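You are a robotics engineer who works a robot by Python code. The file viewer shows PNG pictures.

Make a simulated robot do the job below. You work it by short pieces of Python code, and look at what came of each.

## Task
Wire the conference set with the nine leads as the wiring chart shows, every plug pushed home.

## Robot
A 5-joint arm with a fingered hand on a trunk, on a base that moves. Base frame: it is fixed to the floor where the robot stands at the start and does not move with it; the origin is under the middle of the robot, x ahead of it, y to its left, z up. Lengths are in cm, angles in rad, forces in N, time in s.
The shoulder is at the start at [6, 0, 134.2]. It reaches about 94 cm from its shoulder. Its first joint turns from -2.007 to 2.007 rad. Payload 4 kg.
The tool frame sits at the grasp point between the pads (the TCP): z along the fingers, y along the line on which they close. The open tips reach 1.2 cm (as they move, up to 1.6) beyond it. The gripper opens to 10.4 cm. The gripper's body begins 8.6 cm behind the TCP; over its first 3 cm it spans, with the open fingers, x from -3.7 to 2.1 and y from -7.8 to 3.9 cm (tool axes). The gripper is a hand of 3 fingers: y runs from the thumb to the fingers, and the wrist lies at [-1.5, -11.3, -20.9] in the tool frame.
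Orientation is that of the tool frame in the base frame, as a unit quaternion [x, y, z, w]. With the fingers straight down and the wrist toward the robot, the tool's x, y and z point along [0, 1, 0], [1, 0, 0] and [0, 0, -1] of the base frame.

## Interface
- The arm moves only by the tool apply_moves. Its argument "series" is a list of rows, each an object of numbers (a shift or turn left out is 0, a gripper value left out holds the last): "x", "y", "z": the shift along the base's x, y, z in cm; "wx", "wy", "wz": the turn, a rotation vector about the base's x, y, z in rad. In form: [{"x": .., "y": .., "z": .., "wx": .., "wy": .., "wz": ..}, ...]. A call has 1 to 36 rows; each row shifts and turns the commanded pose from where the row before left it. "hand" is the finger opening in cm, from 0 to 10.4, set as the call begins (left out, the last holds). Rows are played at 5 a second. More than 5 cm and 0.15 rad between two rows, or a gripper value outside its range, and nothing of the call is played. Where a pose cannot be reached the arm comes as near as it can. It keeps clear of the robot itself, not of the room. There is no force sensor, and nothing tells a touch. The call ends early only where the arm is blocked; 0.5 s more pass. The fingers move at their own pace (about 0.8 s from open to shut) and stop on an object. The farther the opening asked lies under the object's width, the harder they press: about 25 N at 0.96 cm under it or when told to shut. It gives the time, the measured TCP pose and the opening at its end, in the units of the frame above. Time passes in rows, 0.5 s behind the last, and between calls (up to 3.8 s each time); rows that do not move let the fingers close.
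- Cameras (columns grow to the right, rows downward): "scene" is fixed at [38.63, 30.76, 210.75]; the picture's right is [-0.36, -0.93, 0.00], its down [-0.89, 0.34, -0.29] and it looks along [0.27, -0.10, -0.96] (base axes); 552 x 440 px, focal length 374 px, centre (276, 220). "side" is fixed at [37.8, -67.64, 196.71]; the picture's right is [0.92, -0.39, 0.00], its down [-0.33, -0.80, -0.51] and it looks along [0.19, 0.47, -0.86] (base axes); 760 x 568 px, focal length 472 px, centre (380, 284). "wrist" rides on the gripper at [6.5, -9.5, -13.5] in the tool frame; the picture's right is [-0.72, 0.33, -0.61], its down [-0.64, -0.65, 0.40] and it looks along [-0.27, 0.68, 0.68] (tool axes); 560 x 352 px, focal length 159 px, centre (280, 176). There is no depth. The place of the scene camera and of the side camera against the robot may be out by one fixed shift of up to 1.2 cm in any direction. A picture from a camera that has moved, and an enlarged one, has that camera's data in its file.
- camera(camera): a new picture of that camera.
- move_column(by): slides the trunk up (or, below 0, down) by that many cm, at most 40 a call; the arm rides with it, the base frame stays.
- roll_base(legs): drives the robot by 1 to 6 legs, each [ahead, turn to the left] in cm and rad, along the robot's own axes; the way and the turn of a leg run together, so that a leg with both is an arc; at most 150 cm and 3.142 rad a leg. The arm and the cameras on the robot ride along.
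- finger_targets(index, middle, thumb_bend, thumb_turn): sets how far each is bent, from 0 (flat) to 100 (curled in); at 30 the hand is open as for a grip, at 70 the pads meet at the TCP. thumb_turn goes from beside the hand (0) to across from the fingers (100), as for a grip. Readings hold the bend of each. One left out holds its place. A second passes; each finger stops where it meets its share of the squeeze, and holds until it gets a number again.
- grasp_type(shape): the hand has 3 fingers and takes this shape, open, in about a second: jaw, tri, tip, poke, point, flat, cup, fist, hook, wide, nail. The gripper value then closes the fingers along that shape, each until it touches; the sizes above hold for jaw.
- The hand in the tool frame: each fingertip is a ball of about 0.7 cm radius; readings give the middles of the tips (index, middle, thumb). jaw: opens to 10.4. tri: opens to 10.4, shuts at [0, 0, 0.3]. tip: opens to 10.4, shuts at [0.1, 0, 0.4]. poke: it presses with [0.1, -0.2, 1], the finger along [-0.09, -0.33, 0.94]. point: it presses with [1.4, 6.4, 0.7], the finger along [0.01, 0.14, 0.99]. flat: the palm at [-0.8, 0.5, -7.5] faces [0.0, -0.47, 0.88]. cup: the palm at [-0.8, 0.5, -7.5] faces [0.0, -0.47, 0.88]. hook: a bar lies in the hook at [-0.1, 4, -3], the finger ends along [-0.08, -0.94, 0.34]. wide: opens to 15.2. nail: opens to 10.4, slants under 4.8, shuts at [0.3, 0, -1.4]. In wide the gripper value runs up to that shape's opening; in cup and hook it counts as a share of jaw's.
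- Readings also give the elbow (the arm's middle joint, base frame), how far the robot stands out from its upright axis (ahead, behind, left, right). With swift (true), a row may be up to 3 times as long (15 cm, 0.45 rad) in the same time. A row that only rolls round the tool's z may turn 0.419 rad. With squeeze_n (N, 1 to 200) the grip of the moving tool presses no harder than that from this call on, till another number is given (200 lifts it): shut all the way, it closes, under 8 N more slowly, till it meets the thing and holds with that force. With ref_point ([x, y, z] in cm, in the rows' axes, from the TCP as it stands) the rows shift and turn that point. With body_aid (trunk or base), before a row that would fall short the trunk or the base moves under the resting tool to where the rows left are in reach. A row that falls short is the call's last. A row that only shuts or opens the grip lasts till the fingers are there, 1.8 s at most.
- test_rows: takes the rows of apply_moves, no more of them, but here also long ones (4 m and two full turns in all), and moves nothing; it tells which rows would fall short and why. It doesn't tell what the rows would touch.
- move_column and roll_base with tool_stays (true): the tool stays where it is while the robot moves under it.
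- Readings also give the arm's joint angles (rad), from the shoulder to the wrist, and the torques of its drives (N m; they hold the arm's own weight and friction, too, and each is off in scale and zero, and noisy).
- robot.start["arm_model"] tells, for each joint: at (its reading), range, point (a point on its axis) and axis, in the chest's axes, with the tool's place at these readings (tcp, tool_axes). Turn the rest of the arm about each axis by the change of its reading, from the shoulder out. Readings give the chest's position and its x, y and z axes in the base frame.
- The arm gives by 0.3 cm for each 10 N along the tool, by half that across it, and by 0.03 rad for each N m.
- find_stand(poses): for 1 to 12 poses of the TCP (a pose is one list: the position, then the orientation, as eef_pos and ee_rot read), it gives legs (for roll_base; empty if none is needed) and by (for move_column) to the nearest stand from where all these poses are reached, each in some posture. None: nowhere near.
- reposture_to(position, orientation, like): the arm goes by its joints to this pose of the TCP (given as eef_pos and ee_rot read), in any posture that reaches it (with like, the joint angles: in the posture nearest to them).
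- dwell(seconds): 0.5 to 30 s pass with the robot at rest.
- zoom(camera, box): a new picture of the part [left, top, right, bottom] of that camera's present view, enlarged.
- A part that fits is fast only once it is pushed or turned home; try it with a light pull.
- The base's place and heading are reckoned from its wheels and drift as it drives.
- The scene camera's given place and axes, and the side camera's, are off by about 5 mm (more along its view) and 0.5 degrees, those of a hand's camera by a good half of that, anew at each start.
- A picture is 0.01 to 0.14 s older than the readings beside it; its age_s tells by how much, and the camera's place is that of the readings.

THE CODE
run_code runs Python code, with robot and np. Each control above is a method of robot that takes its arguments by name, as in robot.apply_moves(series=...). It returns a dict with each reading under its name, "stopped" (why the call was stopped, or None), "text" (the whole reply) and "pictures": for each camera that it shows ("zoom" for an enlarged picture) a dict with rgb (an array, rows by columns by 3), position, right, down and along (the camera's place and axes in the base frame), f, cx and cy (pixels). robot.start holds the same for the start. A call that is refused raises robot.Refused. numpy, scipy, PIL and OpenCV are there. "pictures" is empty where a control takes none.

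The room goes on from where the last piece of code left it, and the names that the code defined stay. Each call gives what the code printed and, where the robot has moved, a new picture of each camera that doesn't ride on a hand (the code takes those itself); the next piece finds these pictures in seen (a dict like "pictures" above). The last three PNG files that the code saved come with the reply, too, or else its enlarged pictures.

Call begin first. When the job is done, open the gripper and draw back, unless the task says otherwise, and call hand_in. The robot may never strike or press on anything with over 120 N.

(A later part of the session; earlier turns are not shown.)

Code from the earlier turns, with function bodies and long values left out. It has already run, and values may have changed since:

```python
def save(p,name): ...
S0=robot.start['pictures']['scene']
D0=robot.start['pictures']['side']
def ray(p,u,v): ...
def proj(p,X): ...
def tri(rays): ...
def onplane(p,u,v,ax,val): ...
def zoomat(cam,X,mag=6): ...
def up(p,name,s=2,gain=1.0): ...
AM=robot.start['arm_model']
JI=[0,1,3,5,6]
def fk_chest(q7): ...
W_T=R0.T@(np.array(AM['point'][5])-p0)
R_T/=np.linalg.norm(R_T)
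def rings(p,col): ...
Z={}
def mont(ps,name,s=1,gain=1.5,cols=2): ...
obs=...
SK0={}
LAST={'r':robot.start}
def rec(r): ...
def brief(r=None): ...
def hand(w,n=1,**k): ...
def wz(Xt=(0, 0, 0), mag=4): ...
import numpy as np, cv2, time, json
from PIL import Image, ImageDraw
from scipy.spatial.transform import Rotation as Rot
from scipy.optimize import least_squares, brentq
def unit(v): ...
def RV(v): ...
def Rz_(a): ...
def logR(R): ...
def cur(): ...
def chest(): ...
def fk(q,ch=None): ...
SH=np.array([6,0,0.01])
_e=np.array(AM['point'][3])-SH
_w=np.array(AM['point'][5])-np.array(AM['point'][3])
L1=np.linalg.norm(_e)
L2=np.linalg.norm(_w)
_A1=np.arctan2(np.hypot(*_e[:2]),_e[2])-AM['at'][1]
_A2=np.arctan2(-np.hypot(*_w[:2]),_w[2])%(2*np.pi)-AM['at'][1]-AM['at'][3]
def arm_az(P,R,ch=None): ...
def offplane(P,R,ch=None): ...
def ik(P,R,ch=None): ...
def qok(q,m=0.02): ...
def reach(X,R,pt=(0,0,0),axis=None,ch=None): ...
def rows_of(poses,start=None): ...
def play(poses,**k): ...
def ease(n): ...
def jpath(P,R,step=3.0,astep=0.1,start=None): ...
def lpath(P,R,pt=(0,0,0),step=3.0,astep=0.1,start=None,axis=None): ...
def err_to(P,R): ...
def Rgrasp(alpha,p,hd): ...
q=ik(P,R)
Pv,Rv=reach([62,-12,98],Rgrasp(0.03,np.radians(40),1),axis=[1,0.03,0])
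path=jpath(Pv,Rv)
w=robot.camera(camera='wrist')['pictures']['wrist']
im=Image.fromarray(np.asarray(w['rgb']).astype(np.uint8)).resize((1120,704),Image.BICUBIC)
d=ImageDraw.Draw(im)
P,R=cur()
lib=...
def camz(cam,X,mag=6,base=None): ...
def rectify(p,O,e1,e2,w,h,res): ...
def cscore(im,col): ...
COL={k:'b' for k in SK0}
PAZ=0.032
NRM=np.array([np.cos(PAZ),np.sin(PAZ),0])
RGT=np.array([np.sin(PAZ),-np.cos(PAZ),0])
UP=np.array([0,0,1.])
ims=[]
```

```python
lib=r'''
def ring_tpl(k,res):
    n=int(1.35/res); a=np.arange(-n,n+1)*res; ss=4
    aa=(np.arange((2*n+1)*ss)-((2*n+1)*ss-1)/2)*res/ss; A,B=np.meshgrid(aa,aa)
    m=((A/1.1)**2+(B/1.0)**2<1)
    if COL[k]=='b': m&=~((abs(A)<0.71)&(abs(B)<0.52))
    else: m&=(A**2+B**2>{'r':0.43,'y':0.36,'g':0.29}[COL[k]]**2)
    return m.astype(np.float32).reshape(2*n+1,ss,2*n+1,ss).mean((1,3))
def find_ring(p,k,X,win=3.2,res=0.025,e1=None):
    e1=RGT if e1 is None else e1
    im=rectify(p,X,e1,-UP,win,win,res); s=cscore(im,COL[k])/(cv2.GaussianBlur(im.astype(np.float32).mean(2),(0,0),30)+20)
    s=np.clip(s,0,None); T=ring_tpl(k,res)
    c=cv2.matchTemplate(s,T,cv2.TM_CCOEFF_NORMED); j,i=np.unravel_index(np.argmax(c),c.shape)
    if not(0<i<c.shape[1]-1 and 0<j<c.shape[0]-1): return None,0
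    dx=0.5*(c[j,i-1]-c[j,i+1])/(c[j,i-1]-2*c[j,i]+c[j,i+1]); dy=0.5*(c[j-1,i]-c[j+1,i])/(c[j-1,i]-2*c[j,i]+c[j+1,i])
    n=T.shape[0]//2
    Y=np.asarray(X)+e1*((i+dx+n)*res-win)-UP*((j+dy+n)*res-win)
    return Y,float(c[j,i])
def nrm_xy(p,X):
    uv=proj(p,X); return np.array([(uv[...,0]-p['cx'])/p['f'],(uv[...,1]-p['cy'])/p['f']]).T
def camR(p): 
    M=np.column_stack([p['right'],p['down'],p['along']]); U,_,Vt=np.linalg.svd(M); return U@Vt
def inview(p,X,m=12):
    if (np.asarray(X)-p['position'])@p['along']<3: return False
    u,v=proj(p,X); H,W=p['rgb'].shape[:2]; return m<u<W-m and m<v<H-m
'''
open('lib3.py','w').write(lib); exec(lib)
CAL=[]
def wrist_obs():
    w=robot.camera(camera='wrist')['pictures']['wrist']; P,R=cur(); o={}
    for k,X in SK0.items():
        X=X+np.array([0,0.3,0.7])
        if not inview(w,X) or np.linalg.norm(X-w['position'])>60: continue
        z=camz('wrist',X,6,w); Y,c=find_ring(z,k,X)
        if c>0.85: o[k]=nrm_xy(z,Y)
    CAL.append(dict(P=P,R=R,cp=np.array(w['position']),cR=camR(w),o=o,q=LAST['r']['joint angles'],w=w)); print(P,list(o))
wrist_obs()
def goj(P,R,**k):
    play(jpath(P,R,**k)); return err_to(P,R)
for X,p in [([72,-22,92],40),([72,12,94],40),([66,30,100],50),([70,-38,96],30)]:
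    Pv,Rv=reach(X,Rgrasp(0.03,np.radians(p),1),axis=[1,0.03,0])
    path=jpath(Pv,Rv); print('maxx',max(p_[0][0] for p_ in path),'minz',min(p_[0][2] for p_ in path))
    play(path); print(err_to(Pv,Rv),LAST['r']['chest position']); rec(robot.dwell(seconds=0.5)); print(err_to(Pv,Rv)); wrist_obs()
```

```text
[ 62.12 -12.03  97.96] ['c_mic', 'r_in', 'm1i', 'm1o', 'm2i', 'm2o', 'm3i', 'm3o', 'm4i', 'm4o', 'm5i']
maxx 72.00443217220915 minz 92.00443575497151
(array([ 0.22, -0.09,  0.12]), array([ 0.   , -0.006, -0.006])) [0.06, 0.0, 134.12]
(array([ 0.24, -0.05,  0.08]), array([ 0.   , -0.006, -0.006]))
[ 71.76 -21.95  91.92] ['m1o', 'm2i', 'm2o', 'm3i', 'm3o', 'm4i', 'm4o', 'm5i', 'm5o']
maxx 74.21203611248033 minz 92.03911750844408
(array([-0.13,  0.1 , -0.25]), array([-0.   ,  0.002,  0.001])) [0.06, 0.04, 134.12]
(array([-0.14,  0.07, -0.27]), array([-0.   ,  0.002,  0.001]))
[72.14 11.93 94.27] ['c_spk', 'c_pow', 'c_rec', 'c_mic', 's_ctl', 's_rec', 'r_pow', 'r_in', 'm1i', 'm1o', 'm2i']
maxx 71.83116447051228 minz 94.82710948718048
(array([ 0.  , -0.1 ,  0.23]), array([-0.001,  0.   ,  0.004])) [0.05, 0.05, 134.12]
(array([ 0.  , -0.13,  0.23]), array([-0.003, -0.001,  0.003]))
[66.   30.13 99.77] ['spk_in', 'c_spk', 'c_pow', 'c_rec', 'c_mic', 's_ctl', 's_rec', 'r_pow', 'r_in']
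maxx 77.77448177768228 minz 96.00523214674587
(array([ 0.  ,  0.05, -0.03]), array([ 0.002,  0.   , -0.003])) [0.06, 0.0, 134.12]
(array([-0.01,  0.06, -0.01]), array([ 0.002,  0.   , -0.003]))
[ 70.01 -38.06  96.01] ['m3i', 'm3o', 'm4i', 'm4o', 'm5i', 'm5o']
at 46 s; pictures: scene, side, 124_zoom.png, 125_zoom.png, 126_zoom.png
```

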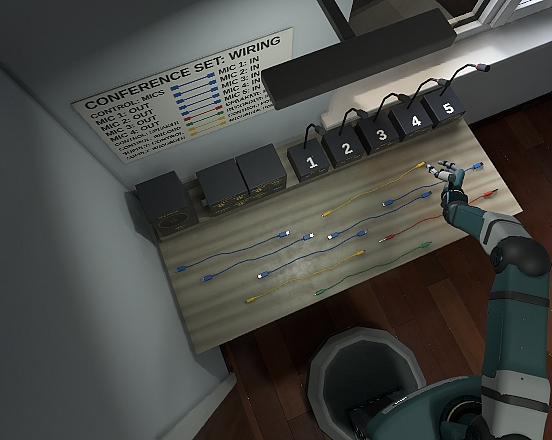

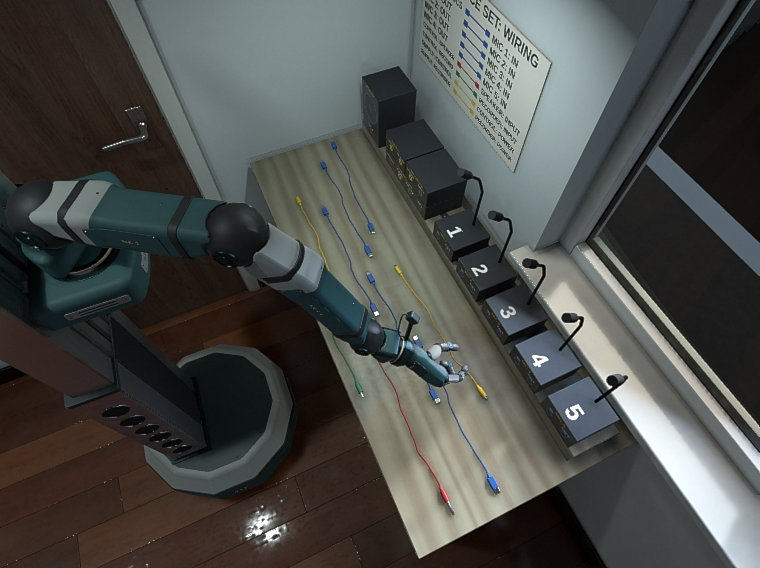

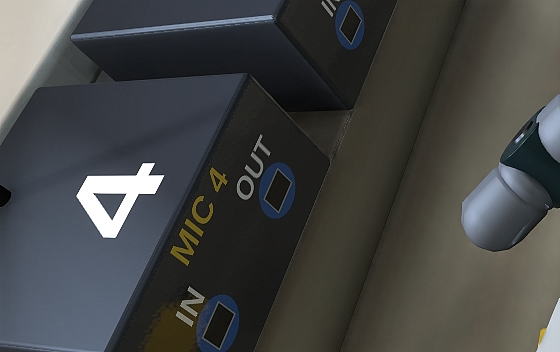

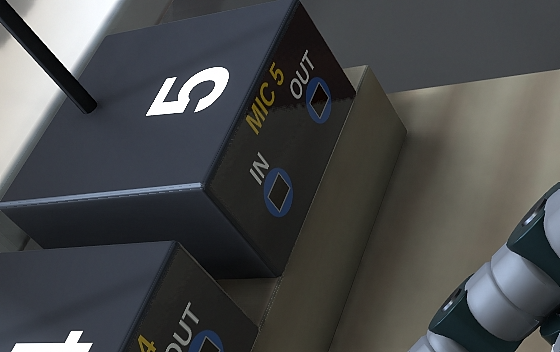

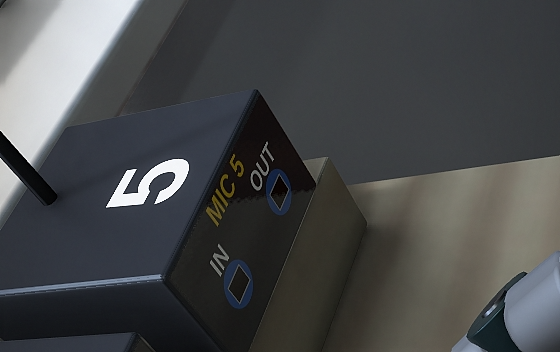

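```python
def gol(P,R,**k):
    play(lpath(P,R,**k)); return err_to(P,R)
Pv,Rv=reach([62,-20,100],Rgrasp(0.03,np.radians(40),1),axis=[1,0.03,0]); gol(Pv,Rv)
Pv,Rv=reach([64,-15,98],Rgrasp(np.pi/2-0.3,np.radians(80),1)); print(ik(Pv,Rv)); print(goj(Pv,Rv)); wrist_obs()
Pv,Rv=reach([66,-15,97],Rgrasp(0.03,np.radians(45),-1),axis=[1,0.03,0]); print(ik(Pv,Rv)); print(goj(Pv,Rv)); wrist_obs()
Pv,Rv=reach([72,22,94],Rgrasp(0.03,np.radians(45),-1),axis=[1,0.03,0]); print(ik(Pv,Rv)); print(gol(Pv,Rv)); wrist_obs()
for i in range(3):
    rec(robot.apply_moves(series=[{'x':0}])); print(LAST['r']['eef_pos'],LAST['r']['ee_rot'],LAST['r']['joint angles'])
for i in range(4):
    rec(robot.apply_moves(series=[{'z':0.05}])); print(LAST['r']['eef_pos'],LAST['r']['ee_rot'],LAST['r']['joint angles'])
for i in range(4):
    rec(robot.apply_moves(series=[{'z':-0.05}])); print(LAST['r']['eef_pos'],LAST['r']['ee_rot'],LAST['r']['joint angles'])
up(CAL[-1]['w'],'a.png',1.5,1.3)
```

```text
[ 0.285  0.989  0.     1.734  0.    -0.229  0.117]
(array([-0.17,  0.16,  0.04]), array([0.004, 0.01 , 0.   ]))
[ 64.17 -15.16  97.96] ['c_mic', 'r_in', 'm1i', 'm1o', 'm2i', 'm2o', 'm3i']
[ 0.188  1.059  0.     1.74   0.    -0.275 -2.378]
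(array([0.05, 0.08, 0.22]), array([-0.002, -0.003,  0.004]))
[ 65.95 -15.08  96.78] ['m2i', 'm3i', 'm3o', 'm4i', 'm4o', 'm5i', 'm5o']
[-0.375  1.259  0.     1.298  0.    -0.059 -1.69 ]
(array([-0.14, -0.1 , -0.08]), array([ 0.001,  0.001, -0.001]))
[72.14 22.1  94.08] ['c_pow', 'c_rec', 'c_mic', 'r_pow', 'r_in', 'm1i']
[72.13, 22.13, 94.08] [-0.121, 0.885, -0.254, 0.372] [-0.375, 1.26, 0.0, 1.29, 0.0, -0.054, -1.691]
[72.13, 22.13, 94.09] [-0.121, 0.885, -0.254, 0.372] [-0.375, 1.26, 0.0, 1.29, 0.0, -0.054, -1.691]
[72.13, 22.12, 94.09] [-0.121, 0.885, -0.254, 0.372] [-0.375, 1.26, 0.0, 1.29, 0.0, -0.054, -1.691]
[72.14, 22.0, 94.18] [-0.121, 0.885, -0.254, 0.372] [-0.375, 1.258, 0.0, 1.29, 0.0, -0.052, -1.691]
[72.13, 22.0, 94.18] [-0.121, 0.885, -0.254, 0.372] [-0.375, 1.258, 0.0, 1.29, 0.0, -0.052, -1.691]
[72.27, 22.1, 94.25] [-0.121, 0.885, -0.254, 0.372] [-0.375, 1.257, 0.0, 1.292, 0.0, -0.052, -1.691]
[72.05, 22.13, 94.37] [-0.121, 0.885, -0.254, 0.372] [-0.375, 1.253, 0.0, 1.297, 0.0, -0.054, -1.691]
[72.09, 22.11, 94.25] [-0.121, 0.885, -0.254, 0.372] [-0.375, 1.257, 0.0, 1.295, 0.0, -0.054, -1.691]
[72.1, 22.12, 94.25] [-0.121, 0.885, -0.254, 0.372] [-0.375, 1.257, 0.0, 1.293, 0.0, -0.054, -1.691]
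[72.11, 22.13, 94.24] [-0.121, 0.885, -0.254, 0.372] [-0.375, 1.257, 0.0, 1.293, 0.0, -0.054, -1.691]
[72.08, 22.15, 94.15] [-0.121, 0.885, -0.254, 0.372] [-0.375, 1.26, 0.0, 1.29, 0.0, -0.054, -1.691]
at 65 s; pictures: scene, side, a.png
```

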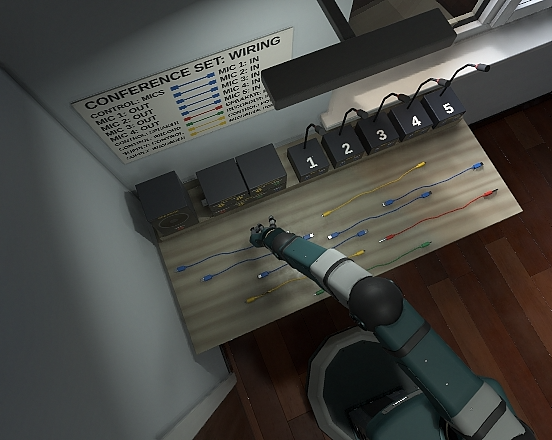

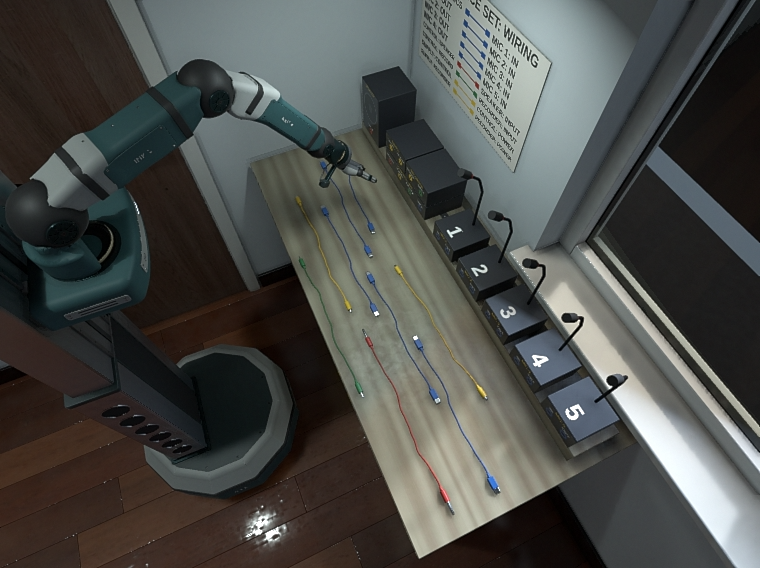

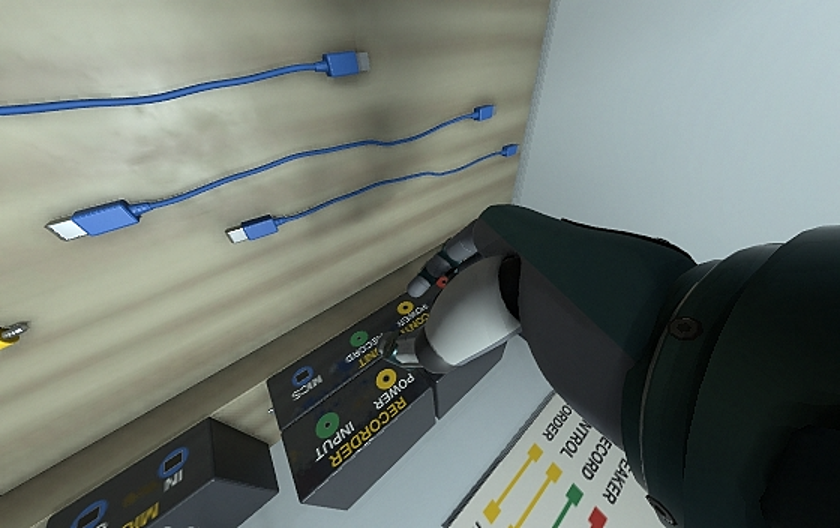

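```python
FIX={'scene':{}, 'side':{}}
for k,(z,a_,b_) in obs.items():
    for cam,i,uv in (('scene',0,a_),('side',1,b_)):
        p=Z[z][i]; o,d=ray(p,*uv); X=o+d*((SK0[k]-o)@NRM)/(d@NRM)
        Y,c=find_ring(p,k,X,win=2.2)
        if c>0.7: FIX[cam][k]=nrm_xy(p,Y)
        else: print('miss',cam,k,c)
for c_ in CAL: print(c_['R'].T@(c_['cp']-c_['P']),logR((c_['R'].T@c_['cR'])@(CAL[0]['R'].T@CAL[0]['cR']).T), fk(c_['q'])[0]-c_['P'])
keys=list(SK0); UPK={'s_ctl','s_rec','r_pow','r_in'}
def unpack(x):
    x0,az,z0,z1=x[:4]; s=x[4:23]
    t=np.array([np.sin(az),-np.cos(az),0])
    SK={k:np.array([x0,0,z1 if k in UPK else z0])+t*s[i] for i,k in enumerate(keys)}
    return SK,x[23:29],x[29:35],x[35:41],x[41:].reshape(-1,6)
def pj(cp,cR,X):
    v=cR.T@(X-cp); return v[:2]/v[2]
def resid(x):
    SK,wc,sc,dc,vs=unpack(x); r=[]
    for c_,v in zip(CAL,vs):
        cR=RV(v[3:])@c_['cR']@RV(wc[3:]); cp=c_['cp']+v[:3]+c_['cR']@wc[:3]
        for k,o in c_['o'].items(): r+=list((pj(cp,cR,SK[k])-o)*955/0.3)
    for cam,P_,dd in (('scene',S0,sc),('side',D0,dc)):
        for k,o in FIX[cam].items(): r+=list((pj(P_['position']+dd[:3],camR(P_)@RV(dd[3:]),SK[k])-o)*P_['f']*6/0.3)
    n=len(r)
    r+=list(wc[:3]/0.3)+list(wc[3:]/0.006)+list(sc[:3]/1)+list(sc[3:]/0.009)+list(dc[:3]/1)+list(dc[3:]/0.009)
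    r+=list(vs[:,:3].ravel()/0.07)+list(vs[:,3:].ravel()/0.002)
    resid.n=n
    return np.array(r)
x0=np.r_[84.85,0.032,85.9,92.1,[-SK0[k][1] for k in keys],np.zeros(18+6*len(CAL))]
sol=least_squares(resid,x0,loss='soft_l1'); SK,wc,sc,dc,vs=unpack(sol.x)
r=resid(sol.x); print('rms px',0.3*np.sqrt(np.mean(r[:resid.n]**2)),0.3*abs(r[:resid.n]).max())
print(sol.x[:4],np.diff(sol.x[4:23])); print(wc,sc,dc,vs,sep='\n')
C=np.linalg.inv(sol.jac.T@sol.jac); print(np.sqrt(np.diag(C))[[0,1,2,3,4,23,24,25,26,27,28,29,30,31,32,33,34]])
up(CAL[-1]['w'],'a.png',0.2)
```

```text
[  6.454  -9.598 -13.61 ] [0. 0. 0.] [-0.055  0.062 -0.014]
[  6.567  -9.592 -13.402] [-0.002  0.002 -0.   ] [ 0.13   0.036 -0.074]
[  6.449  -9.595 -13.339] [-0.002  0.002 -0.002] [ 0.152  0.149 -0.118]
[  6.416  -9.499 -13.396] [-0.002 -0.    -0.003] [ 0.024 -0.027 -0.049]
[  6.443  -9.652 -13.575] [-0.003  0.001 -0.   ] [-0.028  0.083  0.035]
[  6.537  -9.423 -13.56 ] [-0.001  0.002 -0.003] [ 0.08   0.069 -0.034]
[  6.275  -9.5   -13.518] [-0.004 -0.002 -0.002] [0.158 0.073 0.112]
[  6.521  -9.587 -13.491] [-0.003  0.003 -0.001] [ 0.048 -0.016 -0.029]
rms px 0.06347653042257423 0.2976424781258391
[84.823  0.034 85.469 91.718] [ 15.494   7.001   7.002   6.984 -20.581   6.593   7.004   6.599  12.087   5.603   8.39    5.603   8.39    5.602   8.39    5.599   8.391   5.596]
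[ 0.362  0.033  0.396  0.001  0.001 -0.002]
[ 0.438  0.163 -0.332 -0.004  0.     0.003]
[ 0.599  0.09  -0.125  0.001 -0.003 -0.004]
[[ 0.046 -0.024 -0.048 -0.001 -0.     0.001]
 [-0.007  0.02  -0.019 -0.002  0.    -0.001]
 [-0.006 -0.025 -0.078  0.001  0.     0.   ]
 [-0.041 -0.033  0.078  0.     0.    -0.001]
 [ 0.029 -0.02   0.022 -0.001 -0.001  0.   ]
 [-0.039  0.055 -0.038  0.    -0.    -0.001]
 [-0.012 -0.026  0.034 -0.    -0.001 -0.001]
 [ 0.026  0.091  0.052 -0.    -0.002  0.001]]
[0.241 0.001 0.276 0.257 0.187 0.101 0.044 0.251 0.001 0.001 0.001 0.247 0.211 0.245 0.002 0.002 0.001]
at 65 s; pictures: a.png
```

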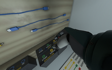

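```python
def Rroll(ps,pitch,roll):
    # orientation from arm azimuth, pitch of the roll axis below horizontal, and joint-7 angle
    _,R=fk_chest([-ps,1.0,0,1.0,0,np.pi/2+pitch-2.0,roll]); return R
def pose_at(X,pitch,roll,pt=(0,0,0)):
    c,A=chest(); S=c+A@SH; X=np.asarray(X,float); ps=np.arctan2(X[1]-S[1],X[0]-S[0])
    for _ in range(30):
        R=Rroll(ps,pitch,roll); P=X-R@np.asarray(pt,float); ps=arm_az(P,R)
    return P,R
for X,pi_,ro in [([60,10,102],85,-1.2),([56,-10,98],100,1.6),([68,-8,102],15,1.5),([72,10,104],5,0.9),([60,-20,98],90,2.4)]:
    Pv,Rv=pose_at(X,np.radians(pi_),ro); print(ik(Pv,Rv))
    path=jpath(Pv,Rv); mx=max(p_[0][0] for p_ in path); mz=min(p_[0][2] for p_ in path); print(mx,mz)
    assert mx<76 and mz>92
    play(path); wrist_obs()
def run_ba(sp,sr):
    global resid
    def resid(x):
        SK,wc,sc,dc,vs=unpack(x); r=[]
        for c_,v in zip(CAL,vs):
            cR=RV(v[3:])@c_['cR']@RV(wc[3:]); cp=c_['cp']+v[:3]+c_['cR']@wc[:3]
            for k,o in c_['o'].items(): r+=list((pj(cp,cR,SK[k])-o)*955/0.15)
        for cam,P_,dd in (('scene',S0,sc),('side',D0,dc)):
            for k,o in FIX[cam].items(): r+=list((pj(P_['position']+dd[:3],camR(P_)@RV(dd[3:]),SK[k])-o)*P_['f']*6/0.15)
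        resid.n=len(r)
        r+=list(wc[:3]/0.3)+list(wc[3:]/0.006)+list(sc[:3]/1)+list(sc[3:]/0.009)+list(dc[:3]/1)+list(dc[3:]/0.009)
        r+=list(vs[:,:3].ravel()/sp)+list(vs[:,3:].ravel()/sr)
        return np.array(r)
    x0=np.r_[84.85,0.032,85.9,92.1,[-SK0[k][1] for k in keys],np.zeros(18+6*len(CAL))]
    sol=least_squares(resid,x0,loss='soft_l1'); r=resid(sol.x); print('rms px',0.15*np.sqrt(np.mean(r[:resid.n]**2)),0.15*abs(r[:resid.n]).max())
    C=np.linalg.inv(sol.jac.T@sol.jac); print('sd',np.sqrt(np.diag(C))[[0,1,2,3,4,23,24,25,26,27,28,29,30,31,32,33,34]])
    return sol
sol=run_ba(0.05,0.0015); SK,wc,sc,dc,vs=unpack(sol.x); print(sol.x[:5]); print(wc,sc,dc,vs,sep='\n')
up(CAL[-1]['w'],'a.png',0.2)
```

```text
[-0.233  0.957  0.     1.492  0.     0.605 -1.2  ]
71.49569753457072 94.43755675652481
[ 60.08   9.93 102.12] ['spk_in', 's_ctl', 'm1i', 'm1o', 'm2i']
[0.267 1.009 0.    1.552 0.    0.756 1.6  ]
59.882904321341925 97.99884990551544
[55.94 -9.98 97.87] []
[ 0.186  1.228  0.     1.848  0.    -1.243  1.5  ]
68.67759813151129 93.66198791788307
[ 67.97  -7.92 101.96] ['c_mic', 'r_in', 'm1i', 'm4o']
[-0.095  1.249  0.     1.718  0.    -1.308  0.9  ]
72.00014355929274 102.12240373314549
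[ 71.98   9.95 104.09] ['c_spk', 'c_pow', 'c_rec', 'c_mic', 's_ctl', 's_rec', 'r_pow', 'r_in', 'm1i', 'm1o']
[0.377 1.018 0.    1.526 0.    0.598 2.4  ]
73.73872987436133 96.5940622814945
[ 60.25 -19.91  98.09] ['m2i', 'm2o', 'm3i', 'm3o']
rms px 7.285506219883653 81.64618297444586
sd [0.061 0.001 0.064 0.058 0.077 0.03  0.025 0.058 0.001 0.001 0.001 0.126 0.101 0.146 0.001 0.001 0.001]
[ 84.945   0.034  85.354  91.614 -49.442]
[ 0.314  0.035  0.506  0.001  0.    -0.002]
[ 0.515  0.216 -0.241 -0.004  0.     0.003]
[ 0.668 -0.006 -0.072  0.001 -0.003 -0.003]
[[ 0.039 -0.024 -0.034 -0.001 -0.     0.001]
 [-0.001  0.017 -0.016 -0.002  0.    -0.001]
 [ 0.002 -0.027 -0.073  0.001  0.     0.   ]
 [-0.025 -0.025  0.103  0.     0.    -0.001]
 [ 0.024 -0.016  0.013 -0.001 -0.001  0.   ]
 [-0.03   0.078 -0.022  0.    -0.001 -0.001]
 [-0.02  -0.011  0.041 -0.    -0.001 -0.001]
 [ 0.033  0.115  0.062  0.    -0.002  0.001]
 [-0.016 -0.005 -0.084  0.001 -0.001 -0.001]
 [-0.     0.     0.    -0.    -0.     0.   ]
 [-0.036  0.005  0.003 -0.001 -0.     0.001]
 [ 0.045 -0.007 -0.023  0.     0.     0.001]
 [-0.005 -0.003  0.06  -0.    -0.001  0.   ]]
at 85 s; pictures: scene, side, a.png
```

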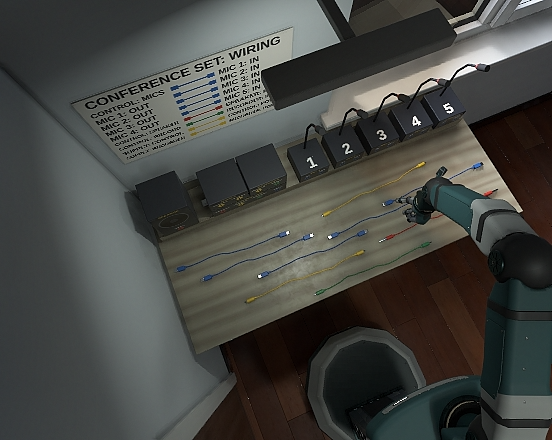

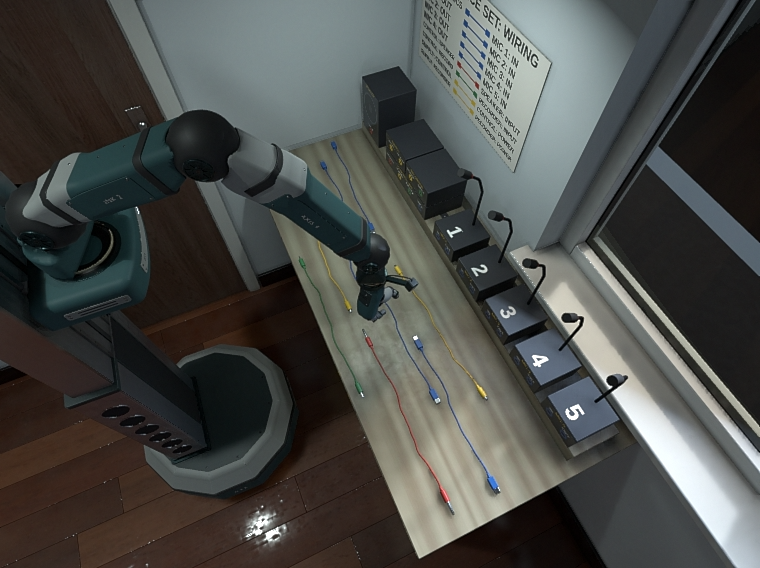

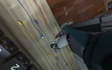

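```python
CAL[10]['o'].pop('m4o')
sol=run_ba(0.05,0.0015); SK,wc,sc,dc,vs=unpack(sol.x); print(sol.x[:5]); print(wc,sc,dc,sep='\n')
PAZ=sol.x[1]; NRM=np.array([np.cos(PAZ),np.sin(PAZ),0]); RGT=np.array([np.sin(PAZ),-np.cos(PAZ),0])
# wrist camera in tool frame (mean of the readings, then corrected)
cRt=Rot.from_matrix([c_['R'].T@c_['cR'] for c_ in CAL]).mean().as_matrix(); cPt=np.mean([c_['R'].T@(c_['cp']-c_['P']) for c_ in CAL],0)
print(cPt,cRt); WCP=cPt+cRt@wc[:3]; WCR=cRt@RV(wc[3:]); print(WCP)
lib=r'''
# world = calibrated frame; odometry frame -> world by ODO (dx,dy,dz,dheading about the origin)
ODO=np.zeros(4)
def o2w(X): return Rz_(ODO[3])@np.asarray(X,float)+ODO[:3]
def w2o(X): return Rz_(-ODO[3])@(np.asarray(X,float)-ODO[:3])
def calib(p,cam):
    q=dict(p); cR=camR(p); cp=np.array(p['position'],float)
    if cam=='wrist':
        cp=o2w(cp+cR@wc[:3]); cR=Rz_(ODO[3])@cR@RV(wc[3:])
    else:
        dd=sc if cam=='scene' else dc; P_=S0 if cam=='scene' else D0
        cp=P_['position']+dd[:3]; cR=camR(P_)@RV(dd[3:])
    q.update(position=cp,right=cR[:,0],down=cR[:,1],along=cR[:,2],cam=cam); return q
def full(cam): return calib(robot.camera(camera=cam)['pictures'][cam],cam)
SC=calib(S0,'scene'); DC=calib(D0,'side')
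def look(cam,X,mag=6,base=None):
    if base is None: base={'scene':SC,'side':DC}[cam] if cam!='wrist' else full('wrist')
    return calib(camz(cam,X,mag,base),cam)
def crop(p,X,half=4.0,size=360,gain=1.3):
    """picture part around world point X, half = half width in cm at that distance; returns a picture dict"""
    u,v=proj(p,X); zc=(np.asarray(X)-p['position'])@p['along']; s=size/2/(p['f']*half/zc)
    M=np.array([[s,0,size/2-s*u+0.5*s-0.5],[0,s,size/2-s*v+0.5*s-0.5]])
    im=cv2.warpAffine(np.asarray(p['rgb']).astype(np.uint8),M,(size,size),flags=cv2.INTER_CUBIC)
    q=dict(p); q.update(rgb=np.clip(im*gain,0,255).astype(np.uint8),f=p['f']*s,cx=(p['cx']-u)*s+size/2,cy=(p['cy']-v)*s+size/2); return q
'''
open('lib4.py','w').write(lib); exec(lib)
print(tri([ray(SC,197,354),ray(DC,251,163)]),tri([ray(SC,523,210),ray(DC,420,558)]))
Pv,Rv=pose_at([60,-14,92],np.radians(55),1.0); print(gol(Pv,Rv))
w=full('wrist'); up(w,'a.png',1.5)
```

```text
rms px 7.314391666461327 81.64664422060606
sd [0.061 0.001 0.064 0.059 0.077 0.031 0.025 0.059 0.001 0.001 0.001 0.127 0.101 0.147 0.001 0.001 0.001]
[ 84.945   0.034  85.354  91.614 -49.442]
[ 0.314  0.035  0.506  0.001  0.    -0.002]
[ 0.515  0.216 -0.241 -0.004  0.     0.003]
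[ 0.669 -0.006 -0.072  0.001 -0.003 -0.003]
[  6.457  -9.519 -13.514] [[-0.719 -0.641 -0.268]
 [ 0.326 -0.653  0.683]
 [-0.613  0.404  0.679]]
[  6.073  -9.094 -13.348]
(array([42.222, 58.175, 78.04 ]), [0.09, 0.09]) (array([ 46.676, -70.443,  78.176]), [0.05, 0.05])
(array([0.45, 0.18, 0.11]), array([ 0.003,  0.001, -0.001]))
at 89 s; pictures: scene, side, a.png
```

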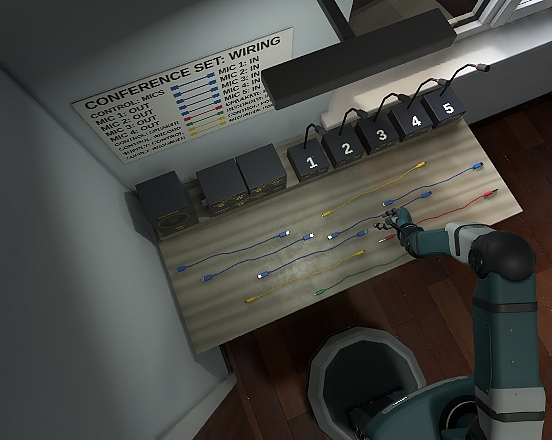

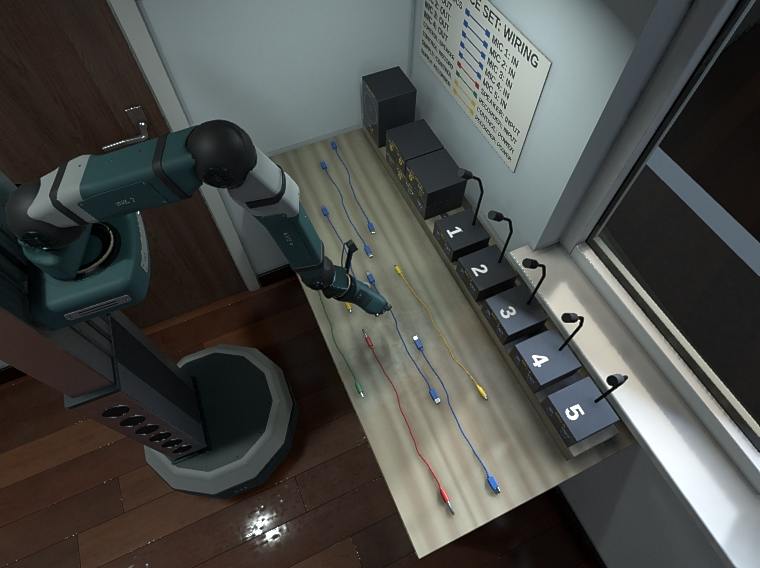

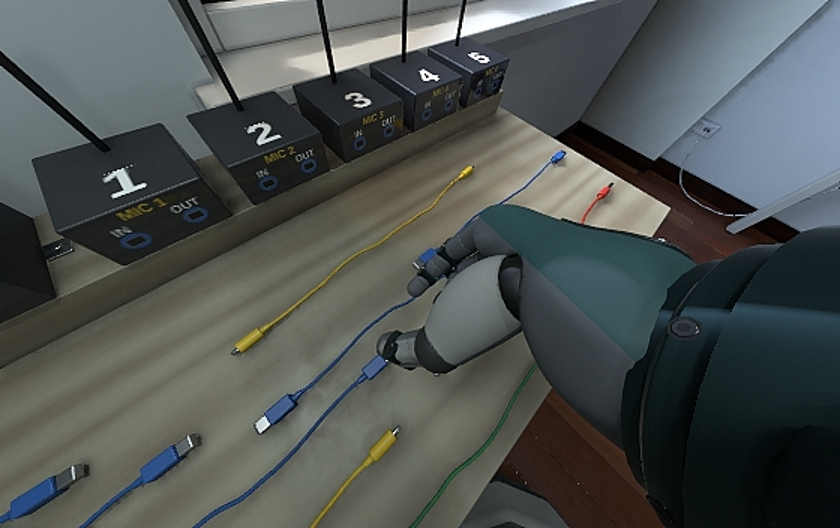

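```python
for i,(c_,v) in enumerate(zip(CAL,vs)):
    cR=RV(v[3:])@c_['cR']@RV(wc[3:]); cp=c_['cp']+v[:3]+c_['cR']@wc[:3]
    for k,o in list(c_['o'].items()):
        e=np.linalg.norm(pj(cp,cR,SK[k])-o)*955
        if e>0.6: print(i,k,e); c_['o'].pop(k)
sol=run_ba(0.05,0.0015); SK,wc,sc,dc,vs=unpack(sol.x); print(sol.x[:5]); print(wc,sc,dc,sep='\n')
PAZ=sol.x[1]; NRM=np.array([np.cos(PAZ),np.sin(PAZ),0]); RGT=np.array([np.sin(PAZ),-np.cos(PAZ),0])
WCP=cPt+cRt@wc[:3]; WCR=cRt@RV(wc[3:]); SC=calib(S0,'scene'); DC=calib(D0,'side')
w=full('wrist')
print('leg',onplane(calib(CAL[0]['w'],'wrist'),968/2,78/2,2,0),onplane(w,730/1.5,232/1.5,2,0),'corner',onplane(w,580/1.5,130/1.5,2,0),onplane(w,665/1.5,178/1.5,2,0))
for i in (4,9,12): 
    pass
Xb=onplane(w,278/1.5,412/1.5,2,78.7); Xy=onplane(w,250/1.5,341/1.5,2,78.7); Xb2=onplane(w,165/1.5,463/1.5,2,78.7); print(Xb,Xy,Xb2)
PV={}
for nm,X in (('b',Xb),('y',Xy),('b2',Xb2)):
    PV[nm]=[look(c,X,6,w if c=='wrist' else None) for c in ('wrist','scene','side')]
mont([crop(p,X,3.2,400) for nm,X in (('b',Xb),('y',Xy),('b2',Xb2)) for p in PV[nm]],'a.png',1,1,3)
mont([CAL[i]['w'] for i in (4,6,9,12)],'b.png',1.2,1.5,2)
```

```text
8 s_ctl 39.06093846732316
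11 c_spk 109.33859058416184
rms px 0.06267534298824388 0.3540903792176567
sd [0.059 0.001 0.063 0.058 0.078 0.031 0.025 0.057 0.001 0.001 0.001 0.125 0.1   0.147 0.001 0.001 0.001]
[ 84.9     0.034  85.398  91.653 -49.421]
[ 0.337  0.05   0.463  0.001  0.    -0.002]
[ 0.477  0.195 -0.265 -0.004  0.     0.003]
[ 0.648  0.027 -0.097  0.001 -0.003 -0.004]
leg [ -16.776 -137.542   -0.   ] [ -14.247 -237.645   -0.   ] corner [ 109.9   -254.033    0.   ] [  36.29  -255.696    0.   ]
[62.847 -0.565 78.7  ] [71.366 -1.352 78.7  ] [65.662  8.58  78.7  ]
at 89 s; pictures: a.png, b.png
```

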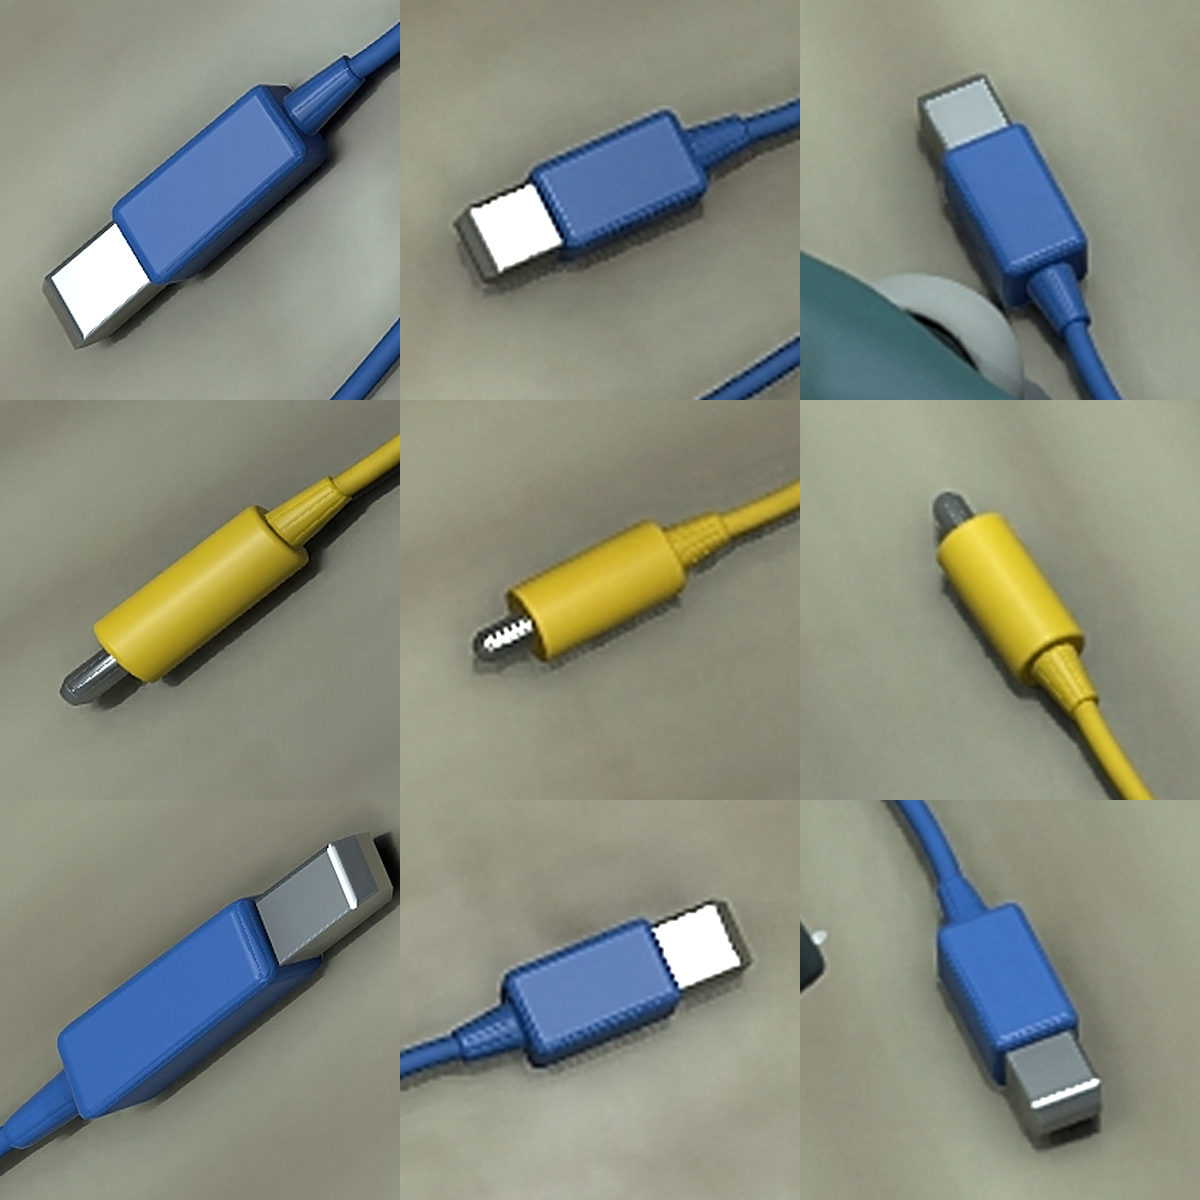

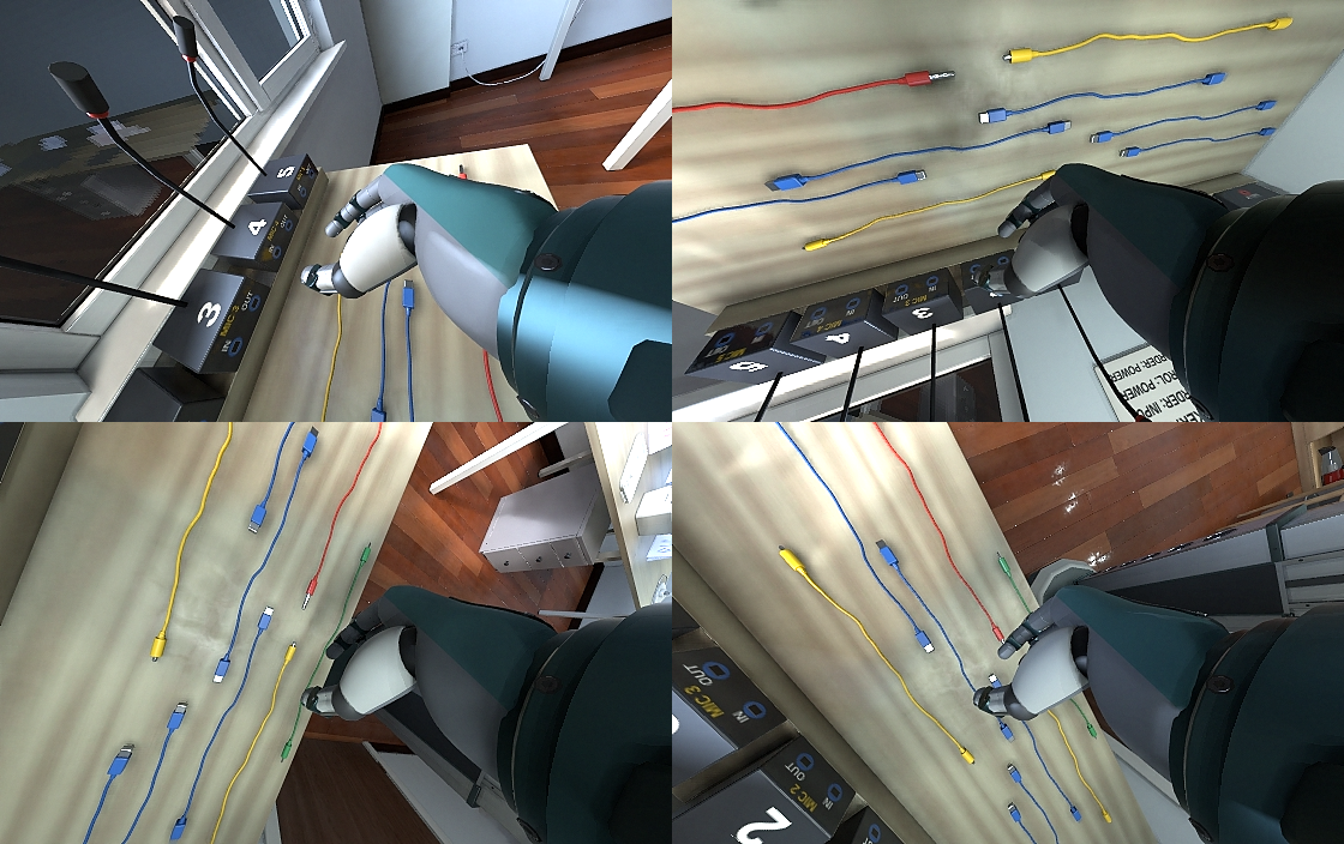

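```python
lib=r'''
from scipy.spatial import ConvexHull
DIM={'b':dict(L=2.4,W=1.5,H=1.15,nl=1.45,nw=1.2,nh=0.8),'y':dict(L=2.4,W=1.25,H=1.25,nl=0.95,nw=0.55),
     'r':dict(L=2.4,W=1.3,H=1.3,nl=3.0,nw=0.635),'g':dict(L=2.4,W=1.1,H=1.1,nl=1.4,nw=0.35)}
_th=np.arange(20)*2*np.pi/20
def _circ(x,r): return np.c_[np.full(20,x),r*np.cos(_th),r*np.sin(_th)]
_sg=np.array([[a,b,c] for a in(-1,1) for b in(-1,1) for c in(-1,1)],float)
_oc=np.array([[1,0,0],[0,1,0],[0,0,1],[.707,.707,0],[.707,0,.707],[0,.707,.707],[.577,.577,.577]])
def parts(col,d=None):
    d=d or DIM[col]; L=d['L']
    if col=='b':
        rr=0.14; h=np.array([L/2,d['W']/2,d['H']/2])-rr
        body=(_sg[:,None,:]*(h+rr*_oc)[None]).reshape(-1,3)+[-L/2,0,0]
        q=np.array([[1,1],[1,-1],[-1,-1],[-1,1]])*[d['nw']/2,d['nh']/2]
        nose=np.r_[np.c_[np.zeros(4),q],np.c_[np.full(4,d['nl']-0.2),q],np.c_[np.full(4,d['nl']),q-0.13*np.sign(q)]]
    else:
        body=np.r_[_circ(0,d['W']/2),_circ(-L,d['W']/2)]
        nose=np.r_[_circ(0,d['nw']/2),_circ(d['nl']-0.2,d['nw']/2),_circ(d['nl'],d['nw']/4)]
    rel=np.r_[_circ(-L,d.get('r0',0.35)),_circ(-L-d.get('rl',0.95),d.get('r1',0.24))]
    return body,rel,nose
def hull2(uv):
    return uv[ConvexHull(uv).vertices]
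def sdist(H,px):
    e=np.roll(H,-1,0)-H; n=np.c_[e[:,1],-e[:,0]]; n/=np.linalg.norm(n,axis=1)[:,None]+1e-12
    return (px@n.T-(H*n).sum(1)).max(1)
def cprob(im,col):
    im=im.astype(np.float32); R_,G,B=im[...,0],im[...,1],im[...,2]
    if col=='b': c=np.minimum(B-R_,1.7*(B-G))/(B+12); lo,hi=0.08,0.40
    elif col=='y': c=(np.minimum(R_,G*1.15)-B)/(R_+12); lo,hi=0.36,0.62
    elif col=='g': c=np.minimum(G-R_,1.3*(G-B))/(G+12); lo,hi=0.08,0.32
    else: c=(R_-np.maximum(G,B))/(R_+12); lo,hi=0.18,0.48
    return np.clip((c-lo)/(hi-lo),0,1)
def toolw():
    P,R=cur(); return o2w(P),Rz_(ODO[3])@R
def finger_balls():
    P,R=toolw(); t=np.array(LAST['r']['fingertips'],float); out=[]
    for tip,chain in ((t[0],[((0,0,0),0.78),((0,1.1,-1.9),1.0),((0.1,1.9,-4.3),1.1),((0.2,1.5,-8),1.4)]),(t[2],[((0,0,0),0.85),((0.1,-0.7,-2.2),1.15),((0.2,-1.6,-4.6),1.4),((0.2,-2.2,-7.5),2.3)])):
        for (a,ra),(b,rb) in zip(chain[:-1],chain[1:]):
            for s in np.linspace(0,1,6): out.append((P+R@(tip+np.array(a)*(1-s)+np.array(b)*s),ra*(1-s)+rb*s))
    return out
def occl(p,px,Xc,balls,far_ok=True):
    d=np.array(p['along'])+np.outer((px[:,0]-p['cx'])/p['f'],p['right'])+np.outer((px[:,1]-p['cy'])/p['f'],p['down'])
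    d/=np.linalg.norm(d,axis=1)[:,None]; m=np.zeros(len(px),bool); D=np.linalg.norm(Xc-p['position'])
    for c,r in balls:
        v=c-p['position']
        if np.linalg.norm(v)>D+0.7: continue
        m|=((v@v)-(d@v)**2<r*r)
    return m
def Rplug(az,pitch=0,roll=0): return Rz_(az)@RV([0,-pitch,0])@RV([roll,0,0])
def angs(R):
    a=R[:,0]; az=np.arctan2(a[1],a[0]); pi=np.arcsin(a[2]); M=Rplug(az,pi).T@R
    return np.array([az,pi,np.arctan2(M[2,1],M[1,1])])
def fit_plug(pics,col,X,R,balls=(),zfix=None,dims=(),bands=(0.7,0.35,0.15),sig=(1.0,0.5),shift=None,verbose=False):
    """pose of a plug (origin: middle of the body's front face, x forward) from calibrated pictures.
    shift: allowed extra shift (cm) of each picture's camera"""
    X=np.array(X,float); R=np.array(R,float); d=dict(DIM[col]); X00=X.copy(); R00=R.copy()
    shift=np.array(shift if shift is not None else [0.04 if p['cam']=='wrist' else 0.01 for p in pics]); sh=np.zeros((len(pics),3))
    for band in bands:
        data=[]; Xc=X-R[:,0]*d['L']/2
        for p in pics:
            s=p['f']/((Xc-p['position'])@p['along'])
            body,rel,nose=parts(col,d); Hb=hull2(proj(p,X+body@R.T)); Hr=hull2(proj(p,X+rel@R.T))
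            al=np.r_[Hb,Hr]; lo=np.maximum(np.floor(al.min(0)-band*s*1.5-3),0).astype(int); hi=np.minimum(np.ceil(al.max(0)+band*s*1.5+3),p['rgb'].shape[1::-1]).astype(int)
            st=max(1,int(s*band/6)); 
            if (hi<=lo).any(): data.append(None); continue
            U,V=np.meshgrid(np.arange(lo[0],hi[0],st),np.arange(lo[1],hi[1],st)); px=np.c_[U.ravel(),V.ravel()]+0.5
            bw=max(band*s/3.5,0.8)
            m=cv2.GaussianBlur(cprob(np.asarray(p['rgb']),col),(0,0),bw*0.9)[V.ravel(),U.ravel()]
            sd=np.minimum(sdist(Hb,px),sdist(Hr,px)); keep=abs(sd)<band*s*1.2+1
            cab=hull2(proj(p,X+np.r_[_circ(-d['L']-0.75,0.5),_circ(-d['L']-2.5,1.0)]@R.T)); keep&=sdist(cab,px)>0
            if len(balls): keep&=~occl(p,px,Xc,balls)
            data.append((px[keep],m[keep],bw,s,st) if keep.sum()>20 else None)
        def res(x,detail=False):
            X2=X+x[:3]; R2=R@RV(x[3:6]); d2=dict(d)
            for i,k in enumerate(dims): d2[k]=d[k]+x[6+i]
            if col!='b': d2['H']=d2['W']
            body,rel,nose=parts(col,d2); o=6+len(dims); r=[]
            for i,(p,dd) in enumerate(zip(pics,data)):
                if dd is None: r.append(np.zeros(0)); continue
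                px,m,bw,s,st=dd; Xi=X2+x[o+4*i+1:o+4*i+4]
                sb=sdist(hull2(proj(p,Xi+body@R2.T)),px); sr=sdist(hull2(proj(p,Xi+rel@R2.T)),px); sd=np.minimum(sb,sr)
                if (p['position']-X2)@R2[:,0]>0: sd=np.maximum(sd,-sdist(hull2(proj(p,Xi+nose@R2.T)),px))
                mm=1/(1+np.exp(np.clip((sd-x[o+4*i])/bw*1.75,-30,30)))
                e=mm-m; r.append(e/np.sqrt(1+(e/0.35)**2)*st/0.25/max(1,bw/1.0)**0.5*0.5)
            if detail: return [float(np.sqrt(np.mean(a**2))) if len(a) else -1 for a in r]
            pr=[(X2-X00)/sig[0],logR(R00.T@R2)/sig[1],x[6:o]/0.3]
            for i in range(len(pics)): pr+= [[x[o+4*i]/0.25],x[o+4*i+1:o+4*i+4]/shift[i]]
            if col!='b': pr.append([x[3]/0.01])
            if zfix is not None: pr.append([(X2[2]-zfix)/0.03,R2[2,0]/0.02])
            return np.concatenate(r+[np.ravel(a) for a in pr])
        x0=np.zeros(6+len(dims)+4*len(pics))
        so=least_squares(res,x0,diff_step=None,x_scale=0.1,max_nfev=15)
        X=X+so.x[:3]; R=R@RV(so.x[3:6])
        for i,k in enumerate(dims): d[k]+=so.x[6+i]
        if col!='b': d['H']=d['W']
    C=np.linalg.inv(so.jac.T@so.jac); o=6+len(dims)
    out=dict(X=X,R=R,d=d,col=col,sd=np.sqrt(np.diag(C))[:6],rms=np.round(res(so.x,True),2),sh=so.x[o:].reshape(-1,4),n=[0 if a is None else len(a[0]) for a in data])
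    out['tip']=X+R[:,0]*d['nl']
    return out
def draw(p,f,i=None,half=3.2,size=400,extra=(),ctr=None,balls=()):
    X=f['X']+(f['sh'][i,1:] if i is not None else 0); R=f['R']
    q=crop(p,X-R[:,0]*0.7 if ctr is None else ctr,half,size); im=q['rgb'].copy()
    for pt,c in zip(parts(f['col'],f['d']),((255,0,255),(255,0,255),(255,60,0))):
        H=hull2(proj(q,X+pt@R.T))-0.5; cv2.polylines(im,[np.round(H*16).astype(np.int32)],True,c,1,cv2.LINE_AA,4)
    for E in extra:
        u,v=proj(q,E); cv2.drawMarker(im,(int(round(u-.5)),int(round(v-.5))),(0,255,255),cv2.MARKER_CROSS,9,1)
    for c,r in balls:
        u,v=proj(q,c); cv2.circle(im,(int(u),int(v)),int(q['f']*r/((c-q['position'])@q['along'])),(0,255,0),1)
    return im
def show(f): print(f['col'],'X',f['X'],'az/pitch/roll deg',np.degrees(angs(f['R'])).round(1),'sd',f['sd'],'rms',f['rms'],'n',f['n'])
'''
open('lib5.py','w').write(lib); exec(lib)
ims=[]
t0=time.time()
for nm,X,az,col in (('b',Xb,np.pi/2,'b'),('y',Xy,np.pi/2+0.2,'y'),('b2',Xb2,-np.pi/2,'b')):
    R=Rplug(az); f=fit_plug(PV[nm],col,X+R[:,0]*1.2,R,dims=('L','W','H','r0','r1') if col=='b' else ('L','W','r0','r1'),bands=(0.8,0.4,0.15,0.12))
    show(f); print({k:round(float(v),3) for k,v in f['d'].items()},f['sh'])
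    ims+=[draw(p,f,i) for i,p in enumerate(PV[nm])]
print(time.time()-t0)
mont(ims,'a.png',1,1,3)
```

```text
Traceback (most recent call last):
  File "code20", line 116, in <module>
    R=Rplug(az); f=fit_plug(PV[nm],col,X+R[:,0]*1.2,R,dims=('L','W','H','r0','r1') if col=='b' else ('L','W','r0','r1'),bands=(0.8,0.4,0.15,0.12))
                   ~~~~~~~~^^^^^^^^^^^^^^^^^^^^^^^^^^^^^^^^^^^^^^^^^^^^^^^^^^^^^^^^^^^^^^^^^^^^^^^^^^^^^^^^^^^^^^^^^^^^^^^^^^^^^^^^^^^^^^^^^^^^^^^
KeyError: 'r0'
at 89 s; pictures: none, as the robot has not moved
```

```python
for k in DIM: DIM[k].update(r0=0.35,r1=0.24)
ims=[]
t0=time.time()
for nm,X,az,col in (('b',Xb,np.pi/2,'b'),('y',Xy,np.pi/2+0.2,'y'),('b2',Xb2,-np.pi/2,'b')):
    R=Rplug(az); f=fit_plug(PV[nm],col,X+R[:,0]*1.2,R,dims=('L','W','H','r0','r1') if col=='b' else ('L','W','r0','r1'),bands=(0.8,0.4,0.15,0.12))
    show(f); print({k:round(float(v),3) for k,v in f['d'].items()},f['sh'])
    ims+=[draw(p,f,i) for i,p in enumerate(PV[nm])]
print(time.time()-t0)
mont(ims,'a.png',1,1,3)
```

```text
b X [62.927  0.366 78.646] az/pitch/roll deg [92.6 -0.4 -1.5] sd [0.01  0.015 0.032 0.012 0.015 0.003] rms [0.15 0.12 0.17] n [5322, 958, 1287]
{'L': 2.538, 'W': 1.444, 'H': 1.391, 'nl': 1.45, 'nw': 1.2, 'nh': 0.8, 'r0': 0.416, 'r1': 0.272} [[ 0.239 -0.113 -0.03  -0.031]
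 [-0.175  0.003  0.001  0.   ]
 [-0.179  0.004  0.001  0.002]]
y X [71.401 -0.128 78.661] az/pitch/roll deg [96.2 -1.   0.1] sd [0.013 0.013 0.031 0.01  0.012 0.006] rms [0.07 0.11 0.1 ] n [4099, 879, 1168]
{'L': 2.537, 'W': 1.267, 'H': 1.267, 'nl': 0.95, 'nw': 0.55, 'r0': 0.386, 'r1': 0.268} [[ 0.03  -0.062 -0.031 -0.038]
 [ 0.106  0.003 -0.     0.001]
 [-0.097  0.001  0.002  0.002]]
b X [65.865  7.402 78.706] az/pitch/roll deg [-88.6   0.6   0.3] sd [0.011 0.014 0.033 0.011 0.015 0.005] rms [0.06 0.11 0.12] n [7427, 981, 1179]
{'L': 2.539, 'W': 1.461, 'H': 1.291, 'nl': 1.45, 'nw': 1.2, 'nh': 0.8, 'r0': 0.436, 'r1': 0.241} [[ 0.301 -0.079 -0.009 -0.027]
 [-0.212  0.001 -0.     0.   ]
 [-0.217  0.004  0.001  0.002]]
32.15978503227234
at 89 s; pictures: a.png
```

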